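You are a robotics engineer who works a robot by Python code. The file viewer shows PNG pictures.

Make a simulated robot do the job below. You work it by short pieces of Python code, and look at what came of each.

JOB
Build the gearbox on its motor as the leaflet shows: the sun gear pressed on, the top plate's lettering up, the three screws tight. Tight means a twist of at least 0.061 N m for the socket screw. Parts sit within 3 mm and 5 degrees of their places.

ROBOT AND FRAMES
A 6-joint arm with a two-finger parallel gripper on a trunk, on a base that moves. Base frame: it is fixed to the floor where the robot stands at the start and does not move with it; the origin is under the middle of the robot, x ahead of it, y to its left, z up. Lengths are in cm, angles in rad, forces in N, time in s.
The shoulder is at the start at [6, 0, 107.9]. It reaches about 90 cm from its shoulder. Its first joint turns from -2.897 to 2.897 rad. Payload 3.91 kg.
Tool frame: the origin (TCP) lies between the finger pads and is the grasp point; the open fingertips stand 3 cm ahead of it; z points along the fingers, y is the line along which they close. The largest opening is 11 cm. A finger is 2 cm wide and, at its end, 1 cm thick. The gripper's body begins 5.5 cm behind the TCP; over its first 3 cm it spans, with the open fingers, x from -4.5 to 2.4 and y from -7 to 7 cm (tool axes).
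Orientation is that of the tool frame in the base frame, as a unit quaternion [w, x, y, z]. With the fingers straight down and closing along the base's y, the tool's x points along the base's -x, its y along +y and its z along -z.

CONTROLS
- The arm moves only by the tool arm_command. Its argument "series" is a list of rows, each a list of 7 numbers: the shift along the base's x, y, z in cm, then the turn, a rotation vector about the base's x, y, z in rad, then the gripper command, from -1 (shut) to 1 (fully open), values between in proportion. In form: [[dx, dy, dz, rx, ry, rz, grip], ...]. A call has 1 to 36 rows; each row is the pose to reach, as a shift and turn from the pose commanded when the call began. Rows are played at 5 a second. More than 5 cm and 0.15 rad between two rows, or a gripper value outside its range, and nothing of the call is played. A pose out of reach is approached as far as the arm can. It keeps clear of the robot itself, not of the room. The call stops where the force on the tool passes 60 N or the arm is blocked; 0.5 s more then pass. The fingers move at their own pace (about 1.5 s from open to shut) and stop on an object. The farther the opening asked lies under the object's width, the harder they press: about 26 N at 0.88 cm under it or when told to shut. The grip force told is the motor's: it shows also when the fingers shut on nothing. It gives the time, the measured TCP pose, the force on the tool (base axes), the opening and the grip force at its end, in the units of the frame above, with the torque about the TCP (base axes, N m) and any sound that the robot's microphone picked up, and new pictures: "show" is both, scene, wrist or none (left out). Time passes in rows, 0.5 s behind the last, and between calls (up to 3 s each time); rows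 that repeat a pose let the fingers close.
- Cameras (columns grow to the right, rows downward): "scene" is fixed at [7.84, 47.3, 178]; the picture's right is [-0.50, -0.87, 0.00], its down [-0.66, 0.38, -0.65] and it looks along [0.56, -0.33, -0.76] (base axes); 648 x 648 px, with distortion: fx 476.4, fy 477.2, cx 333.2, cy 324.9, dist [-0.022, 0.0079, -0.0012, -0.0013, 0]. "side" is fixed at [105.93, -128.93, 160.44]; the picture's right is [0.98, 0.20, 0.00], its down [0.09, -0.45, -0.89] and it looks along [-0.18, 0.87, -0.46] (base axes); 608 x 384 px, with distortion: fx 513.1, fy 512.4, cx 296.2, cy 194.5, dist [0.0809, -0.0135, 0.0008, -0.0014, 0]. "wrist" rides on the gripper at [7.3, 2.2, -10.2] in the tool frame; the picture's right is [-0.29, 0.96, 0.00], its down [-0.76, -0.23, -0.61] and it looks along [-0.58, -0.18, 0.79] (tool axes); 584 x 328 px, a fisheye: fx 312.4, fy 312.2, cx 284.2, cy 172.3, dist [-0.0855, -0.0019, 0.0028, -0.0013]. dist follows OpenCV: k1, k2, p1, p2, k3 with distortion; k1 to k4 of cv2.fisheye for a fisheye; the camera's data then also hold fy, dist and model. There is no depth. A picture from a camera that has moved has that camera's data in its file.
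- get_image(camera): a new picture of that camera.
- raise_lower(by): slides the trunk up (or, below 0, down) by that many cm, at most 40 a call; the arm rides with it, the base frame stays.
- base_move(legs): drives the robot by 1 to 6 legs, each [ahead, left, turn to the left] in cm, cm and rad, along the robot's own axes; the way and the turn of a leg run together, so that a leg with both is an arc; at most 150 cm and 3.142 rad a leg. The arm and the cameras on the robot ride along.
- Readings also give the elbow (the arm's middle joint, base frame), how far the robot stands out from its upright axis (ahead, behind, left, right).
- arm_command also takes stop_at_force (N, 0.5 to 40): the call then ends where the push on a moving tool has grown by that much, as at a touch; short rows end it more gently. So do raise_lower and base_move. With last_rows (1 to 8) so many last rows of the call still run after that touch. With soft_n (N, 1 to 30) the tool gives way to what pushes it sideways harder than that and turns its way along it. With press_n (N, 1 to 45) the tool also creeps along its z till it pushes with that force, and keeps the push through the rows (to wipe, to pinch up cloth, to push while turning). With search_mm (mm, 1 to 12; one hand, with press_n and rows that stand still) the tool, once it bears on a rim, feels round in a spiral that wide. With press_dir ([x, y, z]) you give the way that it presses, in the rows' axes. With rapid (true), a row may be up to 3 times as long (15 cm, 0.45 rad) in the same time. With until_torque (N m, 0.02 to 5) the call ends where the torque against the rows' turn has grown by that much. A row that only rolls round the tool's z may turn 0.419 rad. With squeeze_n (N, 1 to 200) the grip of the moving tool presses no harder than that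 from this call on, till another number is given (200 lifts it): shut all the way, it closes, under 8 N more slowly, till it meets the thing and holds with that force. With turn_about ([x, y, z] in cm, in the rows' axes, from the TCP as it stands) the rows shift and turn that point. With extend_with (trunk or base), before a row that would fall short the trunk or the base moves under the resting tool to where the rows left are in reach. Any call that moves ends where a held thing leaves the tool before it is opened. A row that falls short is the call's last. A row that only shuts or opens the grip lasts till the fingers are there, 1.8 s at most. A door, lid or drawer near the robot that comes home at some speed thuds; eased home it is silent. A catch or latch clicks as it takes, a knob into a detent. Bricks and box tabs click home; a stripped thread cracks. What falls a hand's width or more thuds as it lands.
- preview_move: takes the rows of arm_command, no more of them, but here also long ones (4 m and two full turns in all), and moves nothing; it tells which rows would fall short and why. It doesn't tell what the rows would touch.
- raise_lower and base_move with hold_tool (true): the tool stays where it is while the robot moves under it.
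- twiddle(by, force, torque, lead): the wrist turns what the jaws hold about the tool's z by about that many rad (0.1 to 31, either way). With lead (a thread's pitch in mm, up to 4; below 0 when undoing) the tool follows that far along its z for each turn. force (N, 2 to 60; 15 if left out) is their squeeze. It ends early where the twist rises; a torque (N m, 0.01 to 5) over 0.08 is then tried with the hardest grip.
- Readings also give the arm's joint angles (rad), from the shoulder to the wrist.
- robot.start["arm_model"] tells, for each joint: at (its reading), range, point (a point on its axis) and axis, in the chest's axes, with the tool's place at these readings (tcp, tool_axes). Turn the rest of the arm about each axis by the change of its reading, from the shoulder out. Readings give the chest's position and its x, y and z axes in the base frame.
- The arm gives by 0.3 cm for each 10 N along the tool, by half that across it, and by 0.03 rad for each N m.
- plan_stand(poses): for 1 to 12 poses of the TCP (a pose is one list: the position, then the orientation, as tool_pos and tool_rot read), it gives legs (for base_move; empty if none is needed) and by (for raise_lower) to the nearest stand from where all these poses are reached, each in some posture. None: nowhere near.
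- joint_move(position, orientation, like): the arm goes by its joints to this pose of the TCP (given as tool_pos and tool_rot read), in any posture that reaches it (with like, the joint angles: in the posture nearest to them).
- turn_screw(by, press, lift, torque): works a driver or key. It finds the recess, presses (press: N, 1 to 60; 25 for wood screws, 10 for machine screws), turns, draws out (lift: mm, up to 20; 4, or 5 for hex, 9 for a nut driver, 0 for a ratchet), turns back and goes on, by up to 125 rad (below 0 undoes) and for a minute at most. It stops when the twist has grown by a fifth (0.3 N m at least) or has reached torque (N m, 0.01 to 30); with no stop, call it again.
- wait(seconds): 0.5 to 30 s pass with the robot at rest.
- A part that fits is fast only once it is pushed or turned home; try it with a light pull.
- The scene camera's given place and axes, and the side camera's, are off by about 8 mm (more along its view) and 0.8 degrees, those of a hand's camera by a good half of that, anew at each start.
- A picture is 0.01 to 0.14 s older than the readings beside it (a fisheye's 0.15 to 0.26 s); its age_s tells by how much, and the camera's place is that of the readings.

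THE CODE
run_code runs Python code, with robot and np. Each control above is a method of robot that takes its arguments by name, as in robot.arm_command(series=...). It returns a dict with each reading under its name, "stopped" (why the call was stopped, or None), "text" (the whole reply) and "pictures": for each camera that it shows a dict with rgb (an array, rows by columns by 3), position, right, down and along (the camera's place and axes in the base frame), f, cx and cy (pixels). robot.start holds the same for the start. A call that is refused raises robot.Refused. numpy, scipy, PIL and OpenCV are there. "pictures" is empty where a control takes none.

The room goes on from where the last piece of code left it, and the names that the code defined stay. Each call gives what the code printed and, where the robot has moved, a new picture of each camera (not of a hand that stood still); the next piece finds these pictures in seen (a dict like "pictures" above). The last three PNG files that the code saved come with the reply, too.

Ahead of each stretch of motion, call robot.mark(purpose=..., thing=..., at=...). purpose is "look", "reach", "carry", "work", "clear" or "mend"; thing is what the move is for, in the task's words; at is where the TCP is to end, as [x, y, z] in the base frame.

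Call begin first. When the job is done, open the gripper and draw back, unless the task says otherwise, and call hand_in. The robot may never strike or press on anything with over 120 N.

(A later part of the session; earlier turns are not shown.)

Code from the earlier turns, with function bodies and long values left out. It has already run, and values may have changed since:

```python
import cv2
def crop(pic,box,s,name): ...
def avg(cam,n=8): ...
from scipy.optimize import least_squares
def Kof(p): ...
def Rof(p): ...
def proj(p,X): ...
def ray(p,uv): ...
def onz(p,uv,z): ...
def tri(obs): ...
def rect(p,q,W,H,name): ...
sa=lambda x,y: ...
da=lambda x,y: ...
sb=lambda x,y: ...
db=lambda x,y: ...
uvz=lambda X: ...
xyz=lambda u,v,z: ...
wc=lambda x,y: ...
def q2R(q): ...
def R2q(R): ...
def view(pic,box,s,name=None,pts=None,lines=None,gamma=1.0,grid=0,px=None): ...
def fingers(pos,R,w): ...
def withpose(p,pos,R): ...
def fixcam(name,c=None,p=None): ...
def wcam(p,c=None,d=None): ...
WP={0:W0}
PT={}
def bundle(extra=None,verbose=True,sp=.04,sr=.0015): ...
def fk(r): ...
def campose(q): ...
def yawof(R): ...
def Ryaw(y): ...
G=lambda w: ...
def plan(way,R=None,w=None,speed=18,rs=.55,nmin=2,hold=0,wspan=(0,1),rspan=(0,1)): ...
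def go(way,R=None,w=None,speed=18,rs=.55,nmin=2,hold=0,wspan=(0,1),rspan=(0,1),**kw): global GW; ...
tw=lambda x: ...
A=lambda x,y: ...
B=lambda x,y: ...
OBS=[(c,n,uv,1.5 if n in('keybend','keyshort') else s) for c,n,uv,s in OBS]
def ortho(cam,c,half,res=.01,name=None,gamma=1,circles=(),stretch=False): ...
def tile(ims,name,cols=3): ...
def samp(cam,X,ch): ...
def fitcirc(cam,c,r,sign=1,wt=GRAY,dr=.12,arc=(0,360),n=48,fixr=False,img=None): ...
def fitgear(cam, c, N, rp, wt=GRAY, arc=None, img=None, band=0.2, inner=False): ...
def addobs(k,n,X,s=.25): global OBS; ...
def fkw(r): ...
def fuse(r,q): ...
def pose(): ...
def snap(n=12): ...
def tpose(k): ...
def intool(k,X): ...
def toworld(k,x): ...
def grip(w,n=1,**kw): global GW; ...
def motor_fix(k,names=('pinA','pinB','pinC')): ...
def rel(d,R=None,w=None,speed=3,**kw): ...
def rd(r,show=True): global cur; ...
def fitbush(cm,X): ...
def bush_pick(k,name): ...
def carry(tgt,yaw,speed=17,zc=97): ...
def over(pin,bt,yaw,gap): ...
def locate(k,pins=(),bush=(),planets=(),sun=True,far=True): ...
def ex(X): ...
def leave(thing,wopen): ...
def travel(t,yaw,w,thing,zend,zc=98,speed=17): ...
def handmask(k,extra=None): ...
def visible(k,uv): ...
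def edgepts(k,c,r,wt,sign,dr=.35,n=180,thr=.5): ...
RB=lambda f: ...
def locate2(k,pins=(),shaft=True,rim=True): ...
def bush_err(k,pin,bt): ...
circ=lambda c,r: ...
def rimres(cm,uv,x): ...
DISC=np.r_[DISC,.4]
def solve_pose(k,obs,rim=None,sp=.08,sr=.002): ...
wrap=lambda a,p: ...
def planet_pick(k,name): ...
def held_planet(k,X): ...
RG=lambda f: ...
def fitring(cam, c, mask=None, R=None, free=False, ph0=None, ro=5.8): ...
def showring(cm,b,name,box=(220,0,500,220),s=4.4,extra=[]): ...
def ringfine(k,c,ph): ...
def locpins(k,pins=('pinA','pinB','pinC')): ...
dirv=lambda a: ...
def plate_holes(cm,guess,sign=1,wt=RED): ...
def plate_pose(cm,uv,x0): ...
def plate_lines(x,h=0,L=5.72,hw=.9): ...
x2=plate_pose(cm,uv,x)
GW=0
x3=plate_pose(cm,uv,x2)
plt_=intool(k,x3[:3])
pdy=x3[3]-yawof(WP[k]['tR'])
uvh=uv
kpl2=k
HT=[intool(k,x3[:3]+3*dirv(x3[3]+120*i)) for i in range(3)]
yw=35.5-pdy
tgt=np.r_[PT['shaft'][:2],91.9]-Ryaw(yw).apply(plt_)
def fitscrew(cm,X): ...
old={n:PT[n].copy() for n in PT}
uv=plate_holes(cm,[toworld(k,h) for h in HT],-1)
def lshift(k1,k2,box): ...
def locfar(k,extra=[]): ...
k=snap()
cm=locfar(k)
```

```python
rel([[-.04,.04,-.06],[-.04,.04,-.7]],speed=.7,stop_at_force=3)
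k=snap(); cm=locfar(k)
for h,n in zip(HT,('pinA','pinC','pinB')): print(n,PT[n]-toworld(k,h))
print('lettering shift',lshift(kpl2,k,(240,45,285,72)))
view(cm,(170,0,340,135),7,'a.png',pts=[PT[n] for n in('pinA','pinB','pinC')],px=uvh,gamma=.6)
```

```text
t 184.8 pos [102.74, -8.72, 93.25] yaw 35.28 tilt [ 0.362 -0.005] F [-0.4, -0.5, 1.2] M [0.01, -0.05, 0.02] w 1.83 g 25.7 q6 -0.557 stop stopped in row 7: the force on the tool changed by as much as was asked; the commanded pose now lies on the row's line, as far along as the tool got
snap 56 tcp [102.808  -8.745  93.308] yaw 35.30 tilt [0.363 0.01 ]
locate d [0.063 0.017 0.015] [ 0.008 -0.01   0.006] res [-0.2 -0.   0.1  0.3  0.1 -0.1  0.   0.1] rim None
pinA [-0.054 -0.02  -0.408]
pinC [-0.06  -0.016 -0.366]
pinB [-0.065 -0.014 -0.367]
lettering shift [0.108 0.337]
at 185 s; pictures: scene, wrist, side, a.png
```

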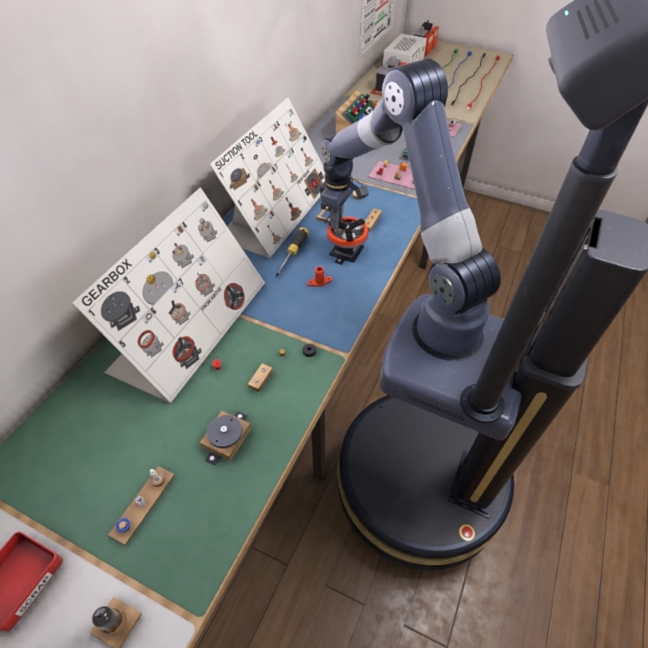

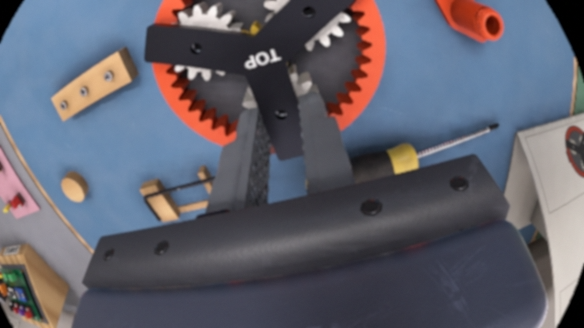

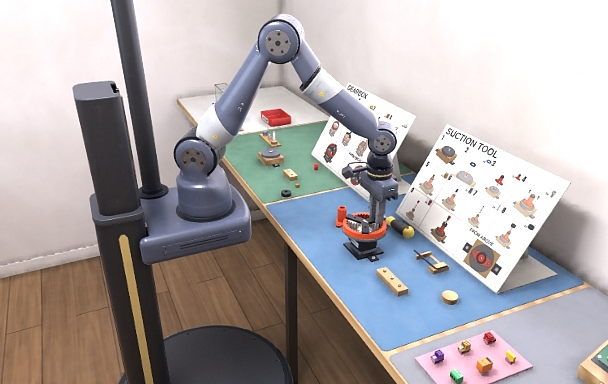

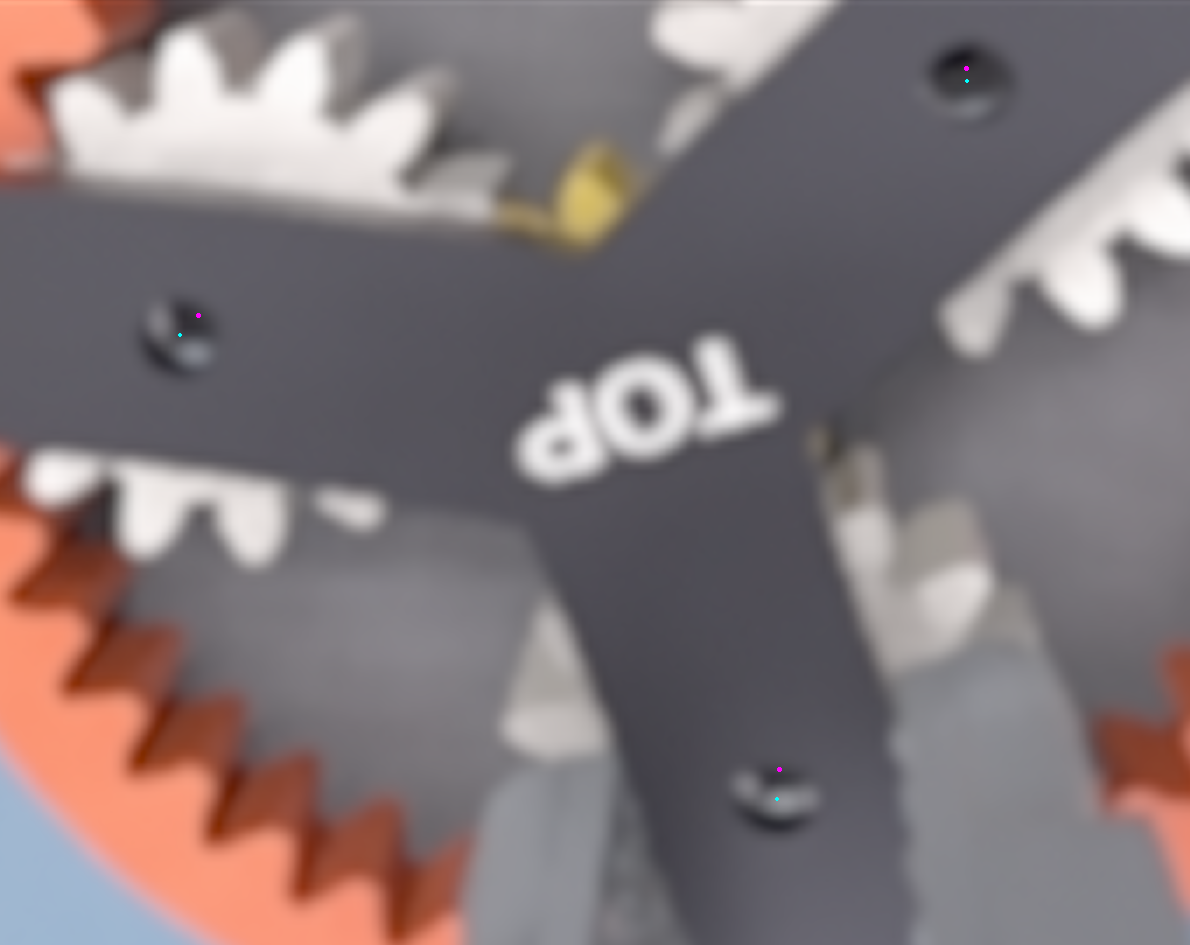

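```python
kps=k
leave('top plate',2.8)
k=snap(); cm=locfar(k); kps2=k
view(cm,(170,0,340,135),7,'b.png',pts=[PT[n] for n in('pinA','pinB','pinC')],px=proj(cm,[PT[n]+[0,0,.4] for n in('pinA','pinB','pinC')]),gamma=.6)
t=np.r_[PT['scr1'][:2],88.2]; robot.mark(purpose='reach',thing='first screw',at=[float(t[0]),float(t[1]),86.5])
def to_screw(t,yaw=35.5):
    p0,_=pose(); e=(t-p0)*[1,1,0]; e/=np.linalg.norm(e)
    return go([p0+[0,0,1.3],p0+e*3+[0,0,2.6],np.r_[(t-e*1.5)[:2],94.3],t+[0,0,2.5],t],yaw,1.9,speed=10,hold=1,wspan=(.35,.8),rspan=(.15,.85))
to_screw(t)
k=snap(); cm=wcam(WP[k]); view(cm,(150,40,340,170),6.5,'a.png',pts=[PT[n] for n in('scr1','scr2','scr3')],grid=10)
```

```text
t 185.4 pos [102.7, -8.71, 93.25] yaw 35.28 tilt [ 0.362 -0.005] F [-0.2, -0.6, -0.1] M [0.0, 0.01, 0.0] w 2.86 g 0.1 q6 -0.557 stop None
    ['mean force: [0.09, -0.16, 0.49]']
snap 57 tcp [102.771  -8.741  93.296] yaw 35.30 tilt [0.331 0.003]
locate d [ 0.025  0.056 -0.041] [ 0.021 -0.012  0.031] res [ 0.2  0.2  0.2 -0.4 -0.1  0.3 -0.1 -0.1] rim None
t 188.5 pos [106.22, -22.23, 88.15] yaw 35.53 tilt [-0.253  0.039] F [0.1, -0.1, 0.2] M [0.0, 0.01, -0.01] w 1.95 g 0.1 q6 -0.827 stop None
snap 58 tcp [106.231 -22.234  88.095] yaw 35.46 tilt [-0.211 -0.006]
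at 189 s; pictures: scene, wrist, side, b.png, a.png
```

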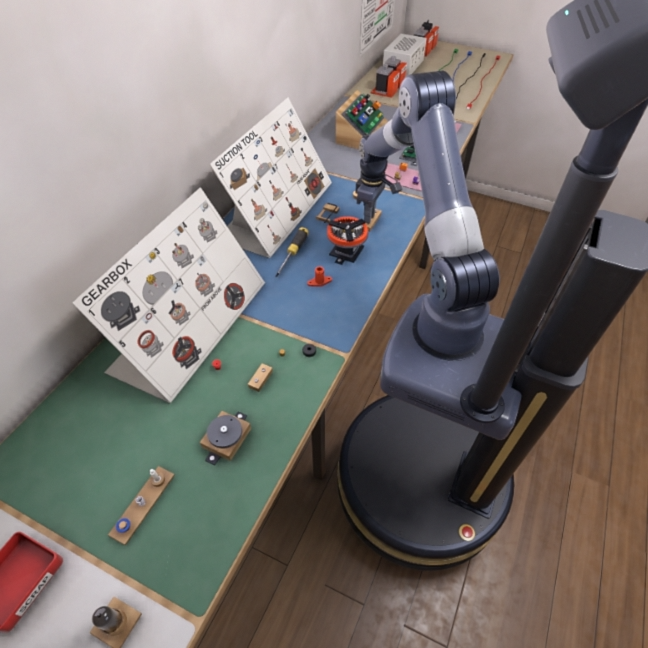

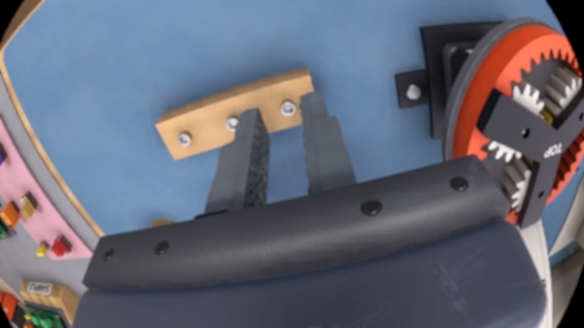

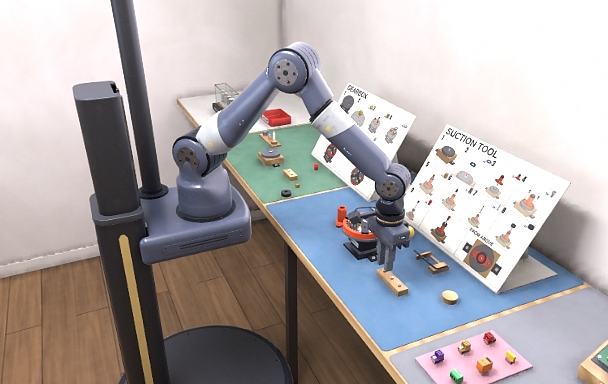

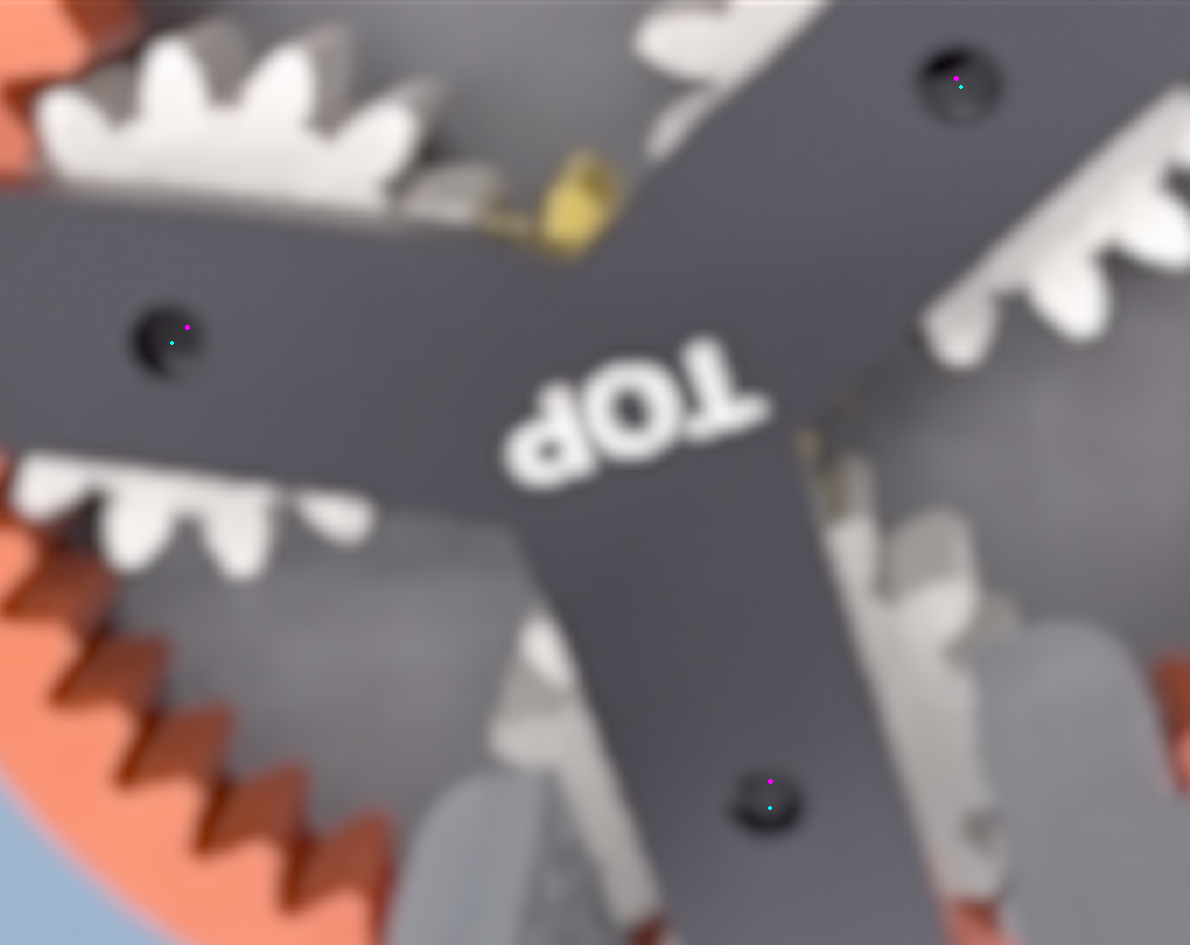

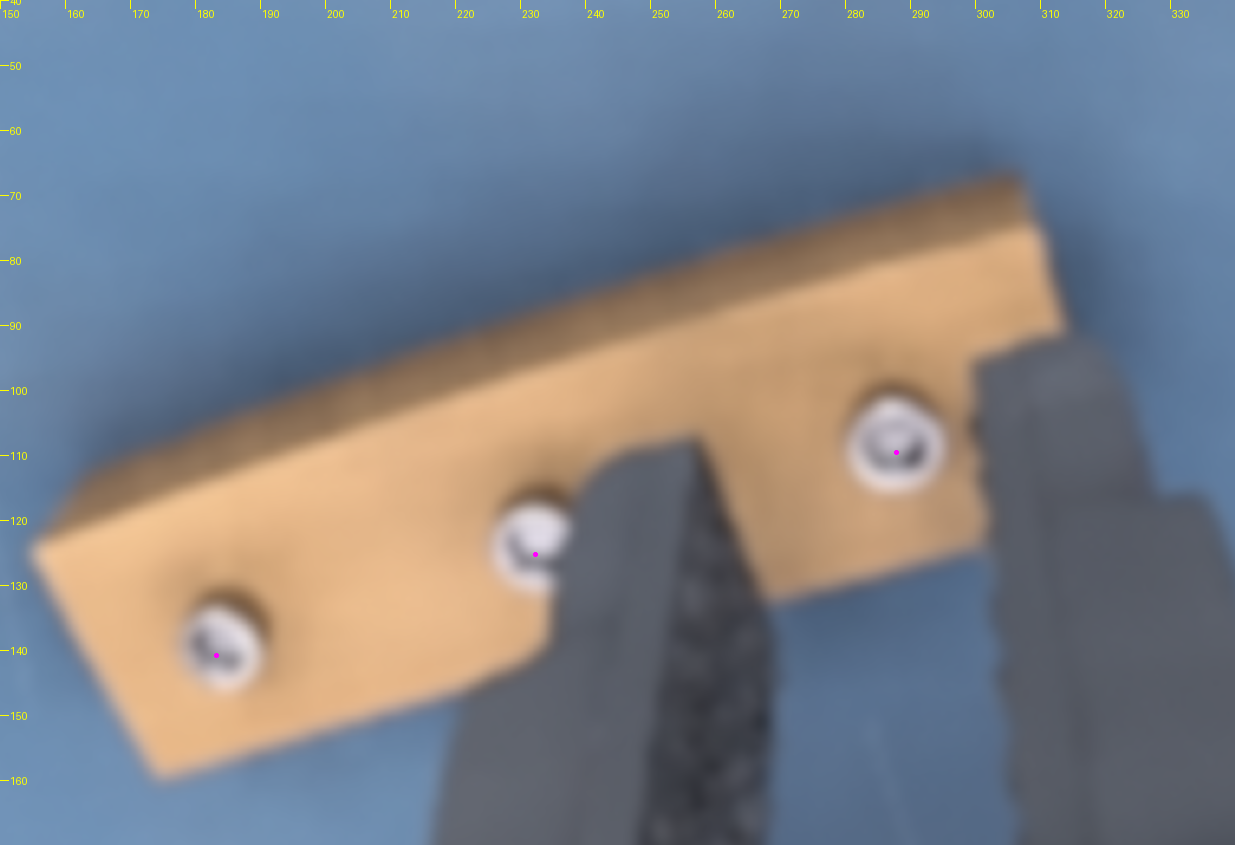

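```python
ks1=k
def fithead(cm,X,**kw): return fitcirc(cm,X,.37,-1,[0,0,1],dr=.15,**kw)
a=fithead(cm,PT['scr1']); b=fithead(cm,PT['scr3']); print(a,b,np.linalg.norm(a[0]-b[0]))
L=np.linalg.norm(a[0]-b[0]); zs=cm['position'][2]-(cm['position'][2]-a[0][2])*6.4/L; print('z by scale',zs)
zs=(zs*2+83.85)/3; c=onz(cm,proj(cm,a[0]),zs); p,R=tpose(k); print(c,intool(k,c))
d=c-R.apply([0,0,2.65])-p; print(d)
rel([[d[0]*.85,d[1]*.85,-.7],[d[0]*.85,d[1]*.85,d[2]-.4]],None,1.7,speed=1.6,stop_at_force=2.5)
k=snap(); cm=wcam(WP[k]); a=fithead(cm,c); b=fithead(cm,np.r_[PT['scr3'][:2],c[2]]); L=np.linalg.norm(a[0]-b[0]); zs=cm['position'][2]-(cm['position'][2]-a[0][2])*6.4/L; print(a,b,L,zs,intool(k,a[0]),intool(k,onz(cm,proj(cm,a[0]),zs)))
view(cm,(150,40,340,170),6.5,'a.png',pts=[toworld(k,[0,0,2.62])],grid=10)
view(wcam(WP[ks1]),(460,50,584,220),7,'b.png',pts=[PT[n]+[0,0,.35] for n in('pinA','pinB','pinC')],gamma=.6)
```

```text
(array([106.209, -22.022,  83.878]), np.float64(0.402031210715605), np.float64(0.004465783761210795)) (array([109.89 , -27.19 ,  83.877]), np.float64(0.41429451131754996), np.float64(0.007529411259548507)) 6.344439146477447
z by scale 83.74757193811217
[106.253 -22.005  83.782] [-0.164  0.164  4.313]
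[ 0.032  0.229 -1.663]
t 190.7 pos [106.22, -21.69, 86.66] yaw 35.53 tilt [-0.253  0.039] F [0.1, -0.7, 0.7] M [0.0, 0.02, 0.03] w 1.67 g 0.1 q6 -0.819 stop stopped in row 8: the force on the tool changed by as much as was asked; the commanded pose now lies on the row's line, as far along as the tool got
snap 59 tcp [106.336 -21.708  86.67 ] yaw 35.49 tilt [-0.221  0.046]
(array([106.395, -21.942,  83.782]), np.float64(0.4082536752102569), np.float64(0.0069002044714230795)) (array([110.153, -27.203,  83.782]), np.float64(0.4140591263574059), np.float64(0.008278629330033932)) 6.464809469441709 83.91813755268068 [ 0.08  -0.233  2.888] [ 0.149 -0.21   2.752]
at 191 s; pictures: scene, wrist, side, a.png, b.png
```

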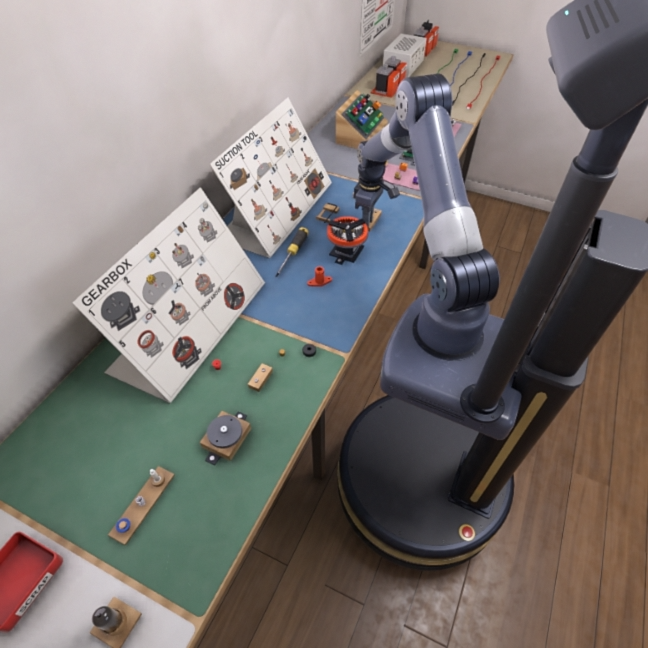

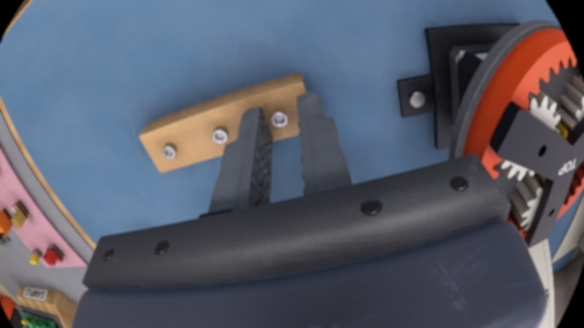

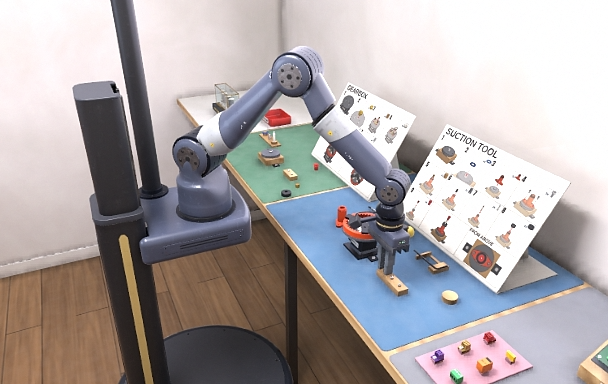

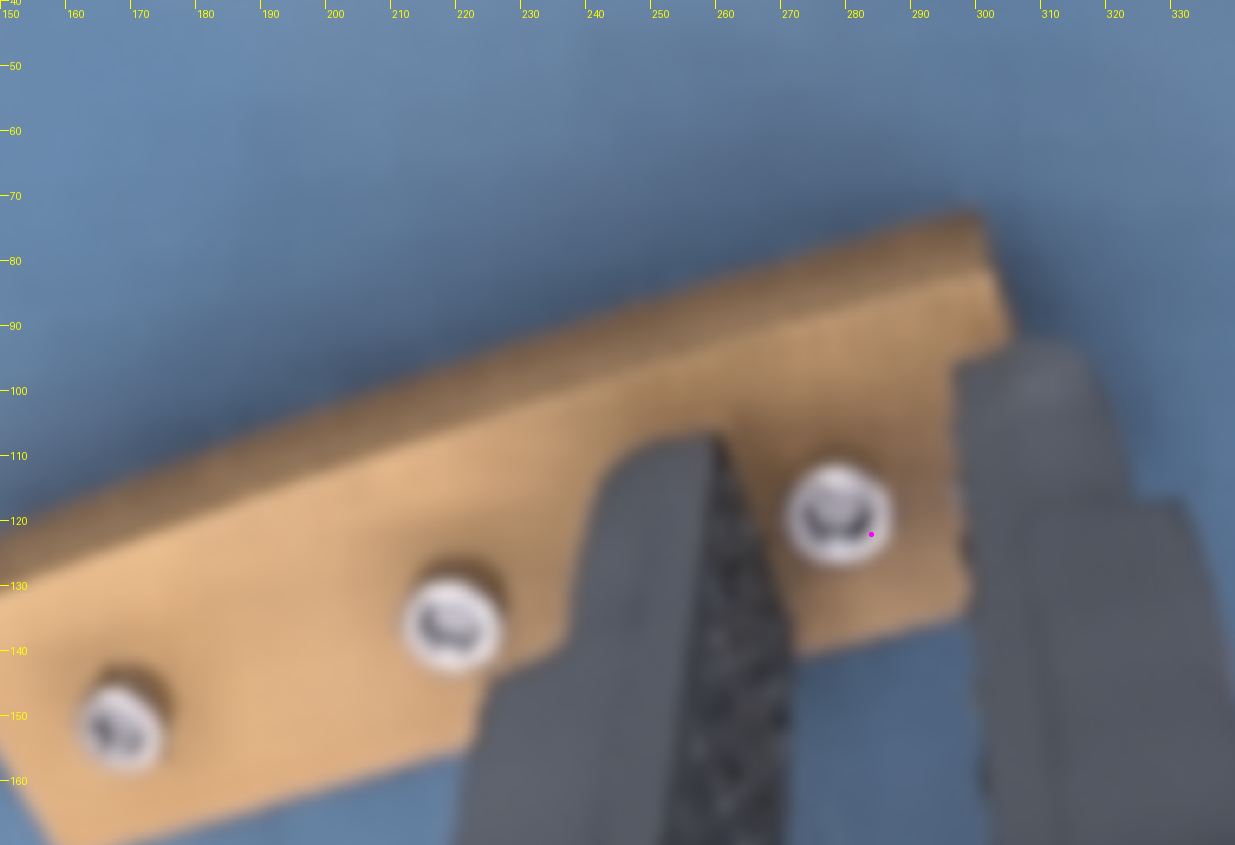

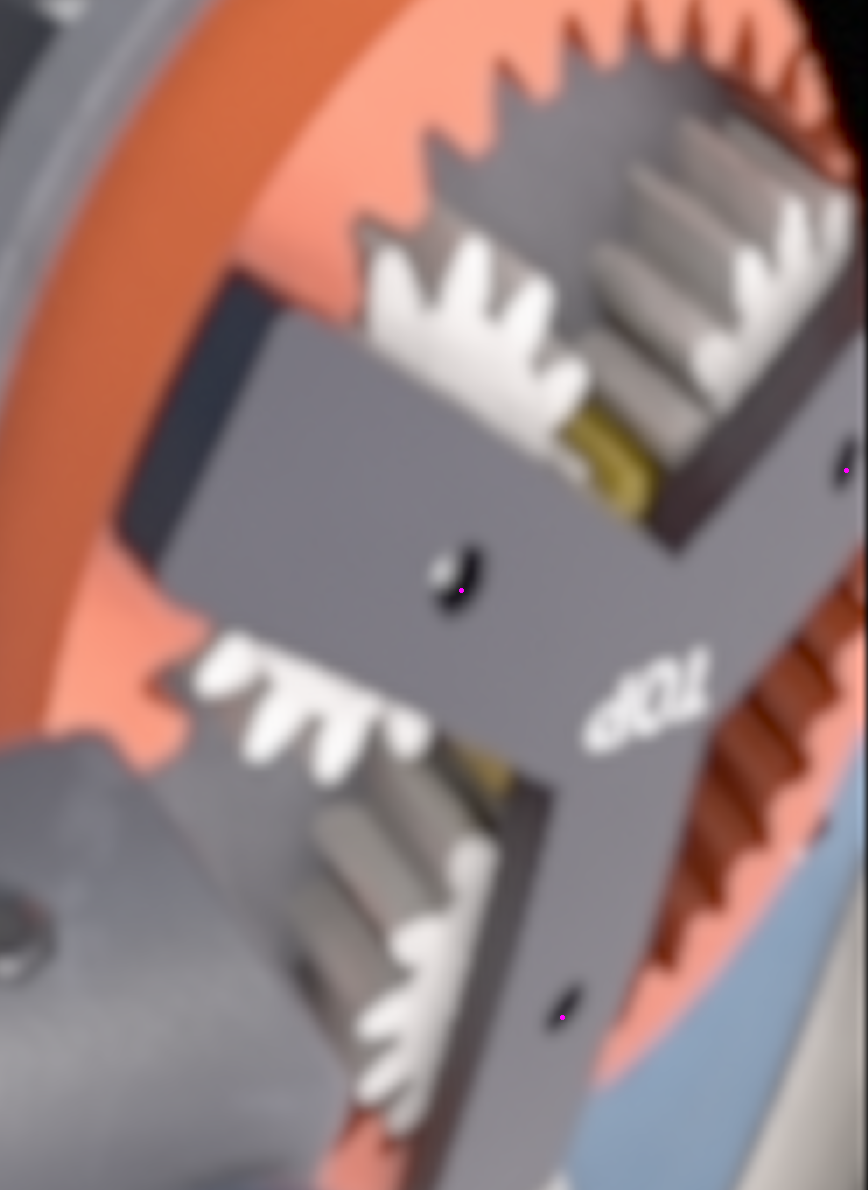

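```python
def head_in_tool(k,zt=2.75,guess=None,**kw):
    cm=wcam(WP[k]); X=toworld(k,[0,0,zt]) if guess is None else toworld(k,[guess[0],guess[1],zt])
    a=fitcirc(cm,X,.38,-1,[0,0,1],dr=.28,**kw); a=fithead(cm,a[0],**kw); t=intool(k,a[0]); print('head in tool',t,a[1:]); return t
r=rd(robot.arm_command(series=[[.01,-.16,.03,0,0,0,G(GW)]]))
k=snap(); ht=head_in_tool(k)
```

```text
t 191.2 pos [106.16, -21.85, 86.64] yaw 35.53 tilt [-0.253  0.039] F [0.1, 0.6, 0.7] M [0.02, -0.03, 0.03] w 1.63 g 0.0 q6 -0.822 stop None
snap 60 tcp [106.262 -21.919  86.588] yaw 35.44 tilt [-0.221  0.058]
head in tool [ 0.127 -0.147  2.75 ] (np.float64(0.39865644920041854), np.float64(0.0055450446578589755))
at 191 s; pictures: scene, wrist, side
```

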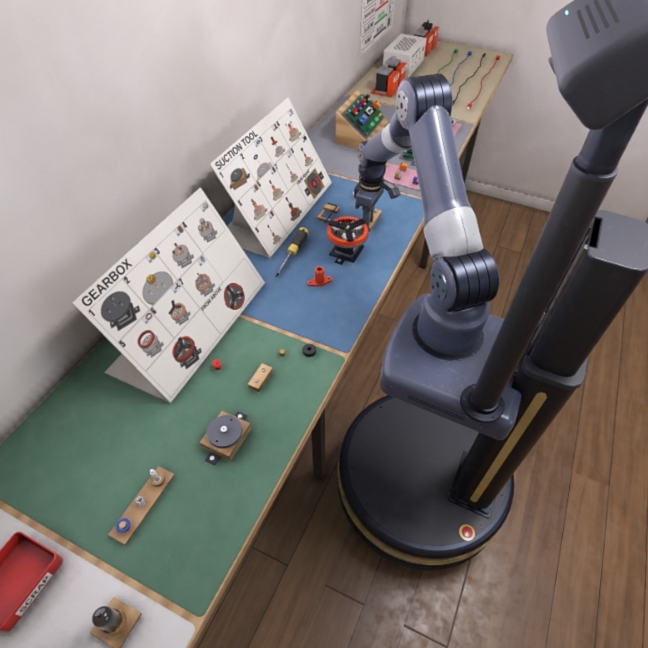

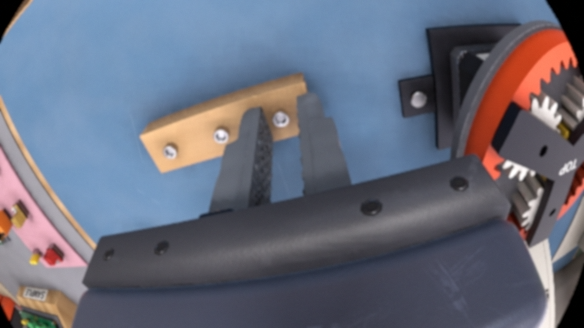

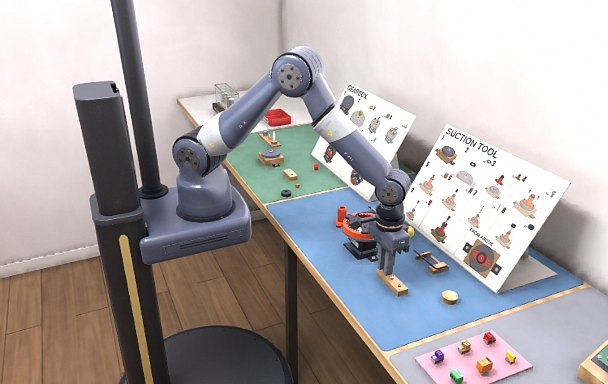

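```python
r=rd(robot.arm_command(series=[[-.01,-.17,.01,0,0,0,G(GW)]]))
k=snap(); ht=head_in_tool(k)
if abs(ht[1])<.1 and abs(ht[0])<.15:
    grip(0,2)
    k=snap(); ht=head_in_tool(k,arc=(190,420))
view(wcam(WP[k]),(240,80,330,160),11,'a.png',pts=[toworld(k,[0,0,2.75])],grid=10)
```

```text
t 191.8 pos [106.26, -22.28, 86.78] yaw 35.38 tilt [-0.218 -0.07 ] F [-0.5, -0.1, -0.5] M [-0.01, 0.01, 0.02] w 1.67 g 0.1 q6 -0.827 stop None
snap 61 tcp [106.256 -22.259  86.718] yaw 35.41 tilt [-0.215 -0.014]
head in tool [-0.1    0.068  2.75 ] (np.float64(0.4013419071197632), np.float64(0.004672775140192423))
t 192.8 pos [106.32, -22.18, 86.61] yaw 35.53 tilt [-0.397  0.113] F [-1.0, 0.5, 0.1] M [0.04, 0.03, -0.01] w 0.67 g 26.1 q6 -0.826 stop None
    ['mean force: [-0.22, 0.38, 0.32]']
snap 62 tcp [106.278 -22.141  86.639] yaw 35.46 tilt [-0.397  0.102]
head in tool [-0.179  0.034  2.749] (np.float64(0.43223933368747186), np.float64(0.007758004337070357))
at 193 s; pictures: scene, wrist, side, a.png
```

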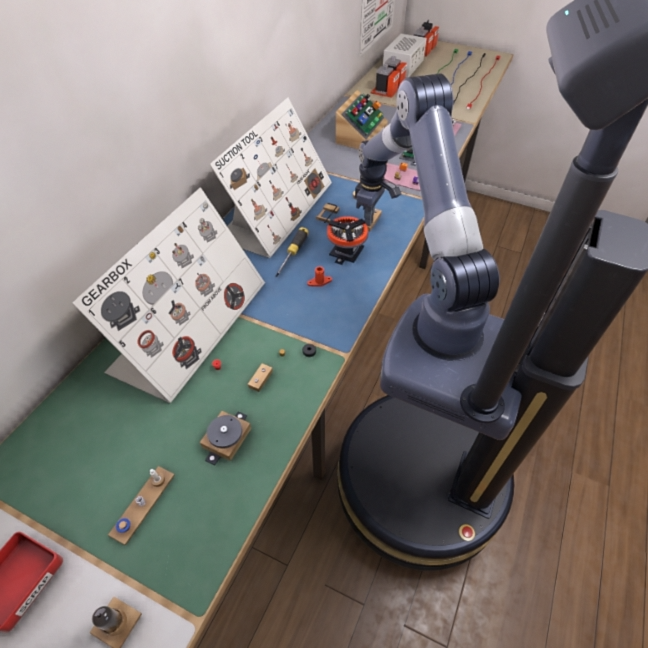

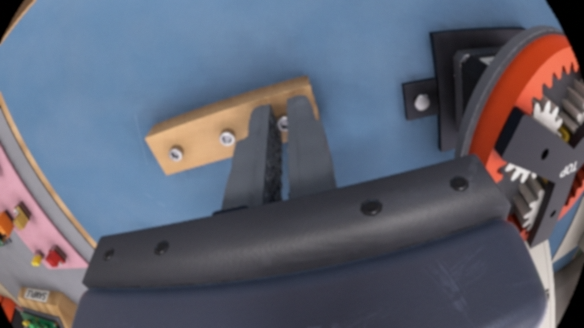

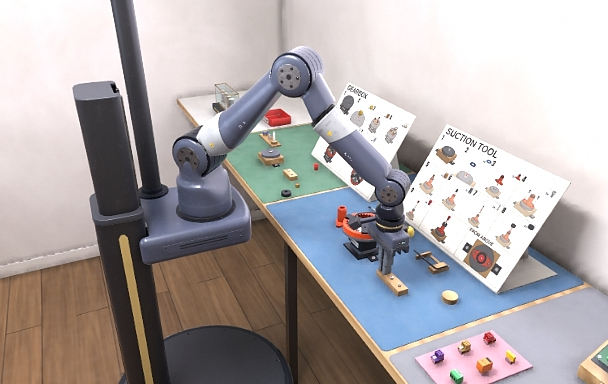

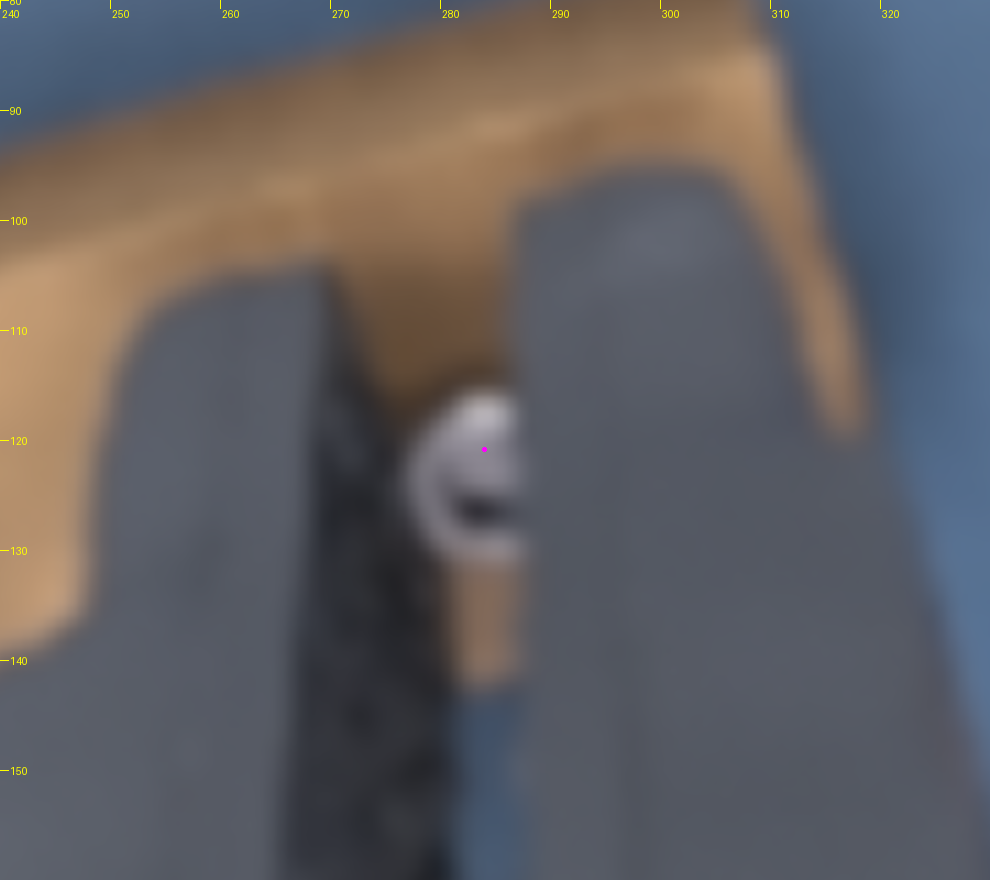

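```python
ksg=k
def carry_screw(pin,ht,thing,yaw=35.5,z=96.0):
    tgt=np.r_[PT[pin][:2],z]; tgt[:2]-=Ryaw(yaw).apply([ht[0],0,0])[:2]
    robot.mark(purpose='carry',thing=thing,at=[float(tgt[0]),float(tgt[1]),94.4])
    p0,_=pose(); e=(tgt-p0)*[1,1,0]; e/=np.linalg.norm(e)
    return go([p0+[0,0,1.5],p0+[0,0,3],p0+e*1.2+[0,0,8.5],np.r_[((p0+tgt)/2)[:2],97.8],tgt-e*.7+[0,0,1.0],tgt],yaw,speed=8,hold=1,rspan=(.3,.85))
ht=np.array([-.15,0,2.75]); carry_screw('pinA',ht,'first screw')
k=snap(); cm=wcam(WP[k])
view(cm,(170,0,340,145),7,'a.png',pts=[PT[n]+[0,0,.35] for n in('pinA','pinB','pinC')],gamma=.6,grid=10)
view(cm,(250,80,320,140),14,'b.png',pts=[toworld(k,[ht[0],0,z]) for z in(2.75,3.15,4.15)],gamma=.6,grid=10)
```

```text
t 197.0 pos [102.32, -9.02, 95.99] yaw 35.39 tilt [ 0.362 -0.005] F [1.0, 0.9, 0.1] M [0.01, -0.01, 0.0] w 0.67 g 26.0 q6 -0.564 stop None
snap 63 tcp [102.336  -9.053  95.99 ] yaw 35.40 tilt [0.384 0.026]
at 197 s; pictures: scene, wrist, side, a.png, b.png
```

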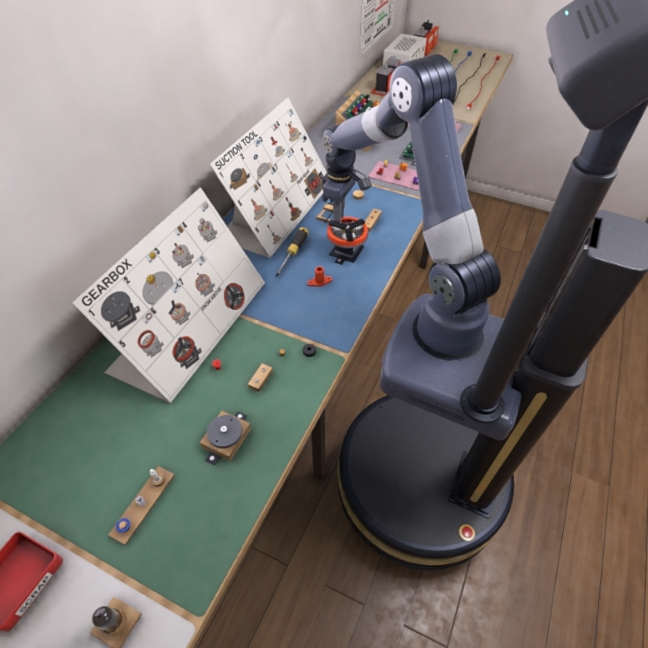

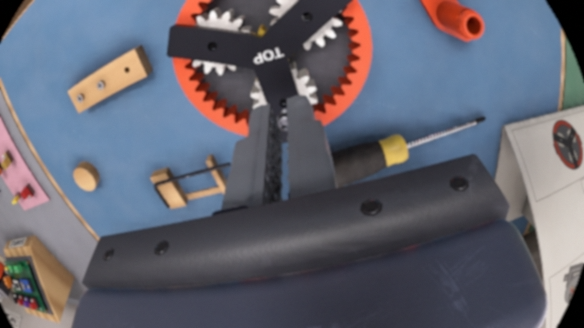

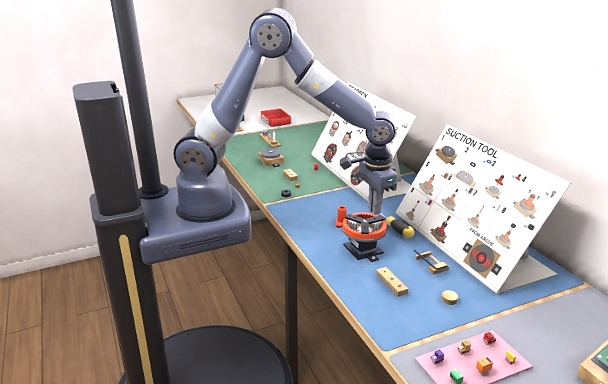

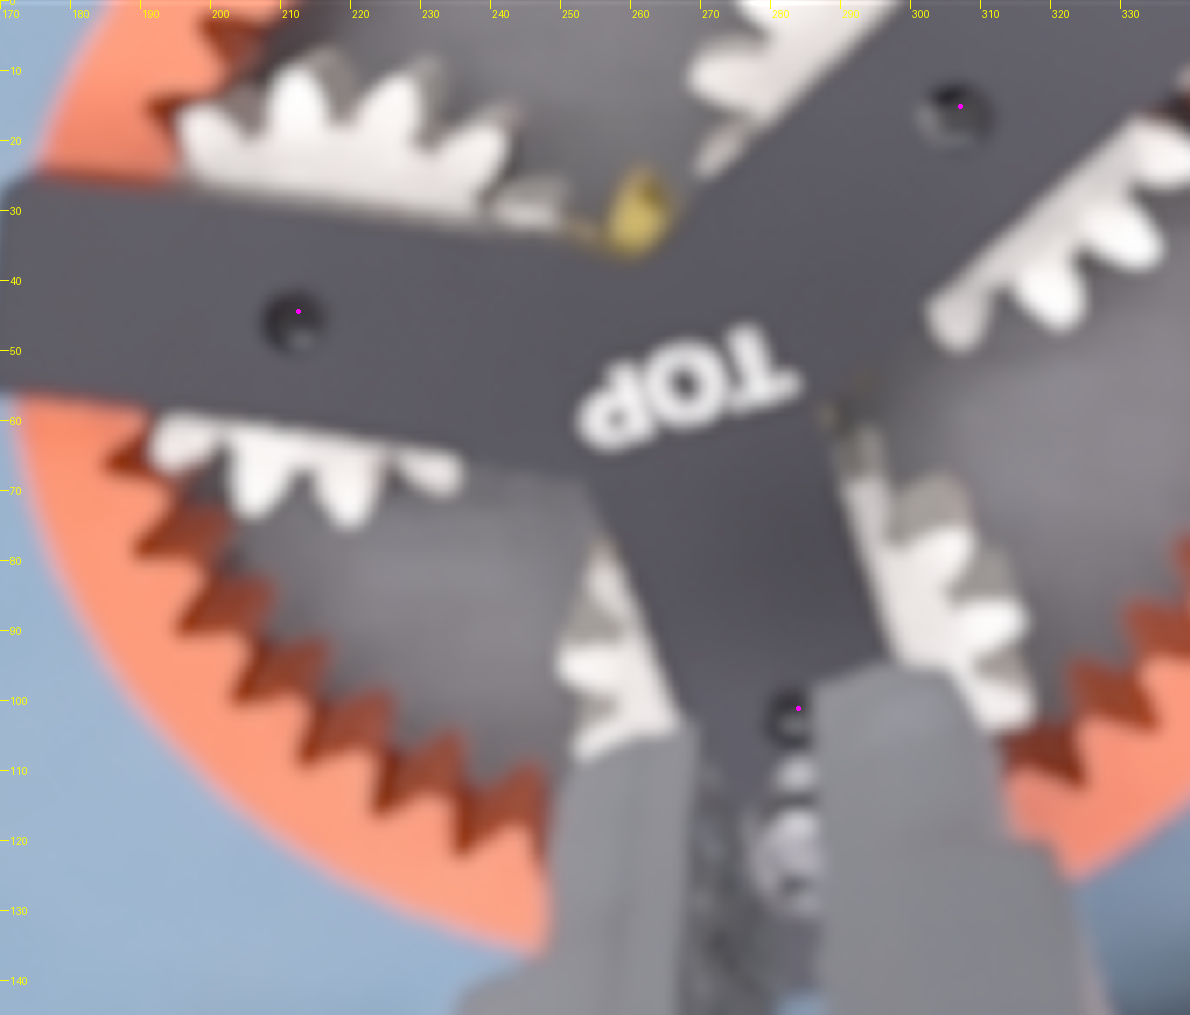

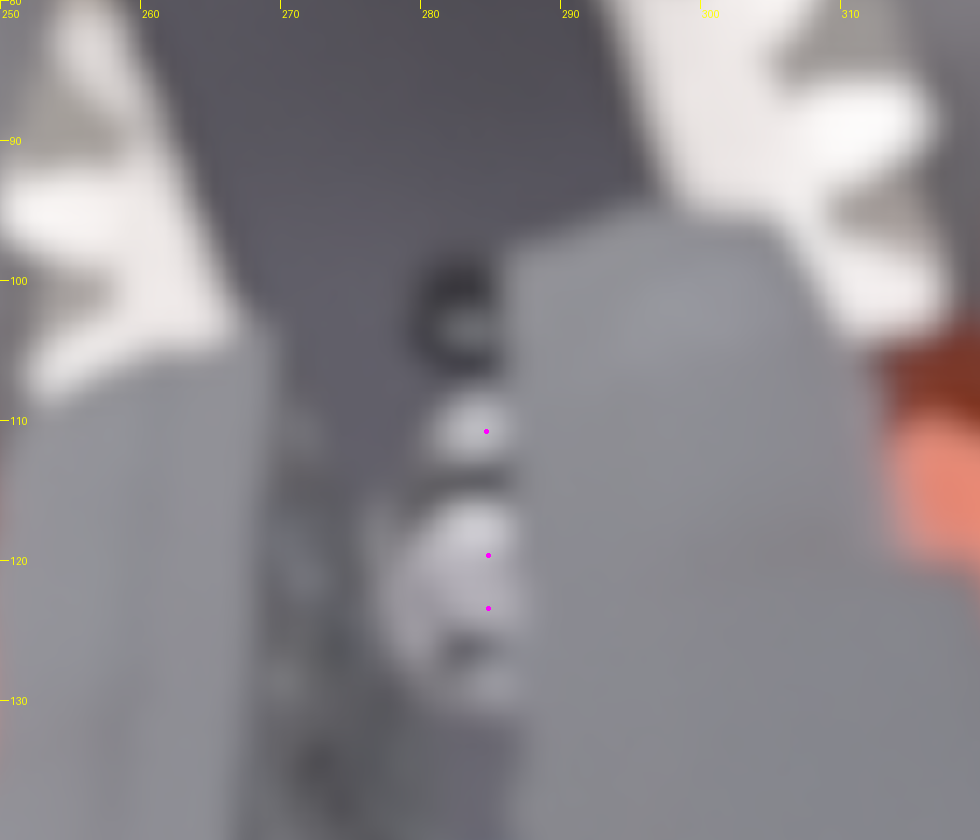

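```python
SCR=['scr2','scr3']
RGB_=lambda f:f[...,0]-f[...,2]
def ringedge(k):
    uv=edgepts(k,RING[:3],RING[3],RGB_,-1,dr=.3,thr=.8); X=onz(wcam(WP[k]),uv,RING[2]); d=X-RING[:3]; a=np.degrees(np.arctan2(d[:,1],d[:,0]))
    far=((X-wcam(WP[k])['position'])[:,:2]*d[:,:2]).sum(1)>0
    return uv[far&(abs(wrap(a-35.5,120))>20)]
RING=np.r_[PT['shaft'][:2],89.95,5.78]
for kk in(54,55,56,57):
    uv=ringedge(kk); X=onz(wcam(WP[kk]),uv,89.95); s=least_squares(lambda x:np.linalg.norm(X[:,:2]-x[:2],axis=1)-x[2],RING[[0,1,3]],loss='cauchy',f_scale=.02); print(kk,len(uv),s.x,np.median(abs(s.fun)))
def letter(k,z=90.65):
    cm=wcam(WP[k]); g=np.arange(-1.3,1.3,.02); a,b=np.meshgrid(g,g[40:-40]); c=np.r_[PT['shaft'][:2],z]
    for it in range(3):
        X=c+a.reshape(-1,1)*dirv(125.5)+b.reshape(-1,1)*dirv(35.5); I=samp(cm,X,cm['f32'].mean(2)); m=(abs(a.ravel())<.95)&(abs(b.ravel())<.42)
        w=np.clip(I-(np.percentile(I[m],10)*.6+.4*I[m].max()),0,None)*m; c=(X*w[:,None]).sum(0)/w.sum()
    return c
def locfar(k,extra=[]):
    WP[k]['d']=np.zeros(6); cm=wcam(WP[k]); obs=[]
    for n in SCR:
        if visible(k,proj(cm,circ(PT[n],.5))).all(): obs.append((PT[n],proj(cm,fitscrew(cm,PT[n])[0])[0],.3))
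    if visible(k,proj(cm,circ(PT['redtop'],.8))).all(): obs.append((PT['redtop'],proj(cm,fitcirc(cm,PT['redtop'],.7,wt=[1,0,0],dr=.25)[0])[0],.5))
    return solve_pose(k,obs+extra)
cm=locfar(k)
for kk in(56,57,k): print(kk,'letter',letter(kk)-PT['shaft'])
uv=ringedge(k); X=onz(cm,uv,89.95); s=least_squares(lambda x:np.linalg.norm(X[:,:2]-x[:2],axis=1)-x[2],RING[[0,1,3]],loss='cauchy',f_scale=.02); print(len(uv),s.x)
H=np.array([(283.3,102.6),(170+957/7,115/7),(170+294/7,322/7)]); xp=plate_pose(cm,H,[*PT['shaft'][:2],90.65,35.5]); print(xp[:3]-PT['shaft'])
print([onz(cm,h,90.65)-PT[n] for h,n in zip(H,('pinA','pinC','pinB'))])
H57=np.array([(170+766/7,803/7),(170+959/7,85/7),(170+168/7,342/7)]); x57=plate_pose(wcam(WP[57]),H57,[*PT['shaft'][:2],90.65,35.5]); print(x57[:3]-PT['shaft'])
ht=np.array([-.13,-.01,2.75]); tip=toworld(k,ht+[0,0,1.4]); print('tip',tip,'to pin',PT['pinA']-tip,'to hole',xp[:3]+3*dirv(xp[3])-tip)
```

```text
54 58 [100.02  -10.677   5.721] 0.0019913979411922966
55 58 [100.018 -10.632   5.732] 0.0021980905290464037
56 59 [100.009 -10.626   5.732] 0.002822213912531346
57 52 [100.022 -10.643   5.736] 0.0023095845379823565
locate d [-0.072 -0.012 -0.002] [-0.005  0.016  0.034] res [ 0.2  0.3 -0.1 -0.2  0.2 -0.5] rim None
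56 letter [0.107 0.001 0.656]
57 letter [ 0.061 -0.028  0.656]
63 letter [ 0.073 -0.029  0.656]
64 [100.035 -10.633   5.721]
plate [100.046 -10.767  90.687  35.521] [ 0.148 -0.002 -0.07   0.127 -0.084 -0.126]
[ 0.003 -0.027  0.693]
[array([ 0.02 , -0.028,  0.352]), array([ 0.002, -0.017,  0.353]), array([ 0.022, -0.028,  0.356])]
plate [100.038 -10.766  90.673  35.514] [ 0.082  0.193 -0.165 -0.017  0.089 -0.169]
[-0.005 -0.025  0.68 ]
tip [102.402  -8.997  91.839] to pin [ 0.085 -0.002 -1.54 ] to hole [ 0.085 -0.028 -1.152]
at 197 s; pictures: none, as the robot has not moved
```

```python
LET=letter(k); RING=np.r_[s.x[:2],89.95,s.x[2]]; HOLE={n:xp[:3]+3*dirv(xp[3]+120*i) for i,n in enumerate(('pinA','pinC','pinB'))}
def locplate(k,let=True):
    q=WP[k]; q['d']=np.zeros(6)
    for it in range(2):
        cm=wcam(q); obs=[]
        for n in SCR:
            if visible(k,proj(cm,circ(PT[n],.5))).all(): obs.append((PT[n],proj(cm,fitscrew(cm,PT[n])[0])[0],.35))
        if visible(k,proj(cm,circ(PT['redtop'],.8))).all(): obs.append((PT['redtop'],proj(cm,fitcirc(cm,PT['redtop'],.7,wt=[1,0,0],dr=.25)[0])[0],.6))
        if let: obs.append((LET,proj(cm,letter(k))[0],.2))
        uv=ringedge(k)
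        def res(d):
            c=wcam(q,None,d); r=[]
            if obs: r.append(((proj(c,[o[0] for o in obs])-np.array([o[1] for o in obs]))/np.array([o[2] for o in obs])[:,None]).ravel())
            r.append((np.linalg.norm(onz(c,uv,RING[2])[:,:2]-RING[:2],axis=1)-RING[3])/.07)
            return np.concatenate(r+[d[:3]/.08,d[3:]/.002])
        s=least_squares(res,q['d'],x_scale=[.1]*3+[.002]*3,loss='soft_l1'); q['d']=s.x
    print('locplate',s.x[:3],s.fun[:2*len(obs)].round(1),len(uv),np.median(abs(s.fun[2*len(obs):-6]))*.07); return wcam(q)
def tiperr(k,pin,let=True):
    cm=locplate(k,let); tip=toworld(k,ht+[0,0,1.4]); e=(HOLE[pin]*.7+np.r_[PT[pin][:2],HOLE[pin][2]]*.3)-tip; print('tip err',e); return e
rel([[.07,-.01,-.4],[.07,-.01,-.9]],speed=2)
k=snap(); e=tiperr(k,'pinA'); cm=wcam(WP[k])
view(cm,(250,80,320,140),14,'b.png',pts=[toworld(k,ht+[0,0,z]) for z in(0,1.4)],px=proj(cm,HOLE['pinA']),gamma=.6,grid=10)
```

```text
t 198.1 pos [102.25, -8.93, 95.18] yaw 35.39 tilt [ 0.362 -0.005] F [0.3, 0.4, -0.7] M [0.01, -0.01, 0.01] w 0.67 g 25.4 q6 -0.565 stop None
snap 64 tcp [102.35   -9.054  95.238] yaw 35.40 tilt [0.473 0.018]
locplate [ 0.059 -0.11  -0.021] [ 0.1 -0.5 -0.2  0.3  0.4 -0.6 -1.1  0.6] 64 0.005823574229084194
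tip err [-0.064  0.077 -0.381]
at 198 s; pictures: scene, wrist, side, b.png
```

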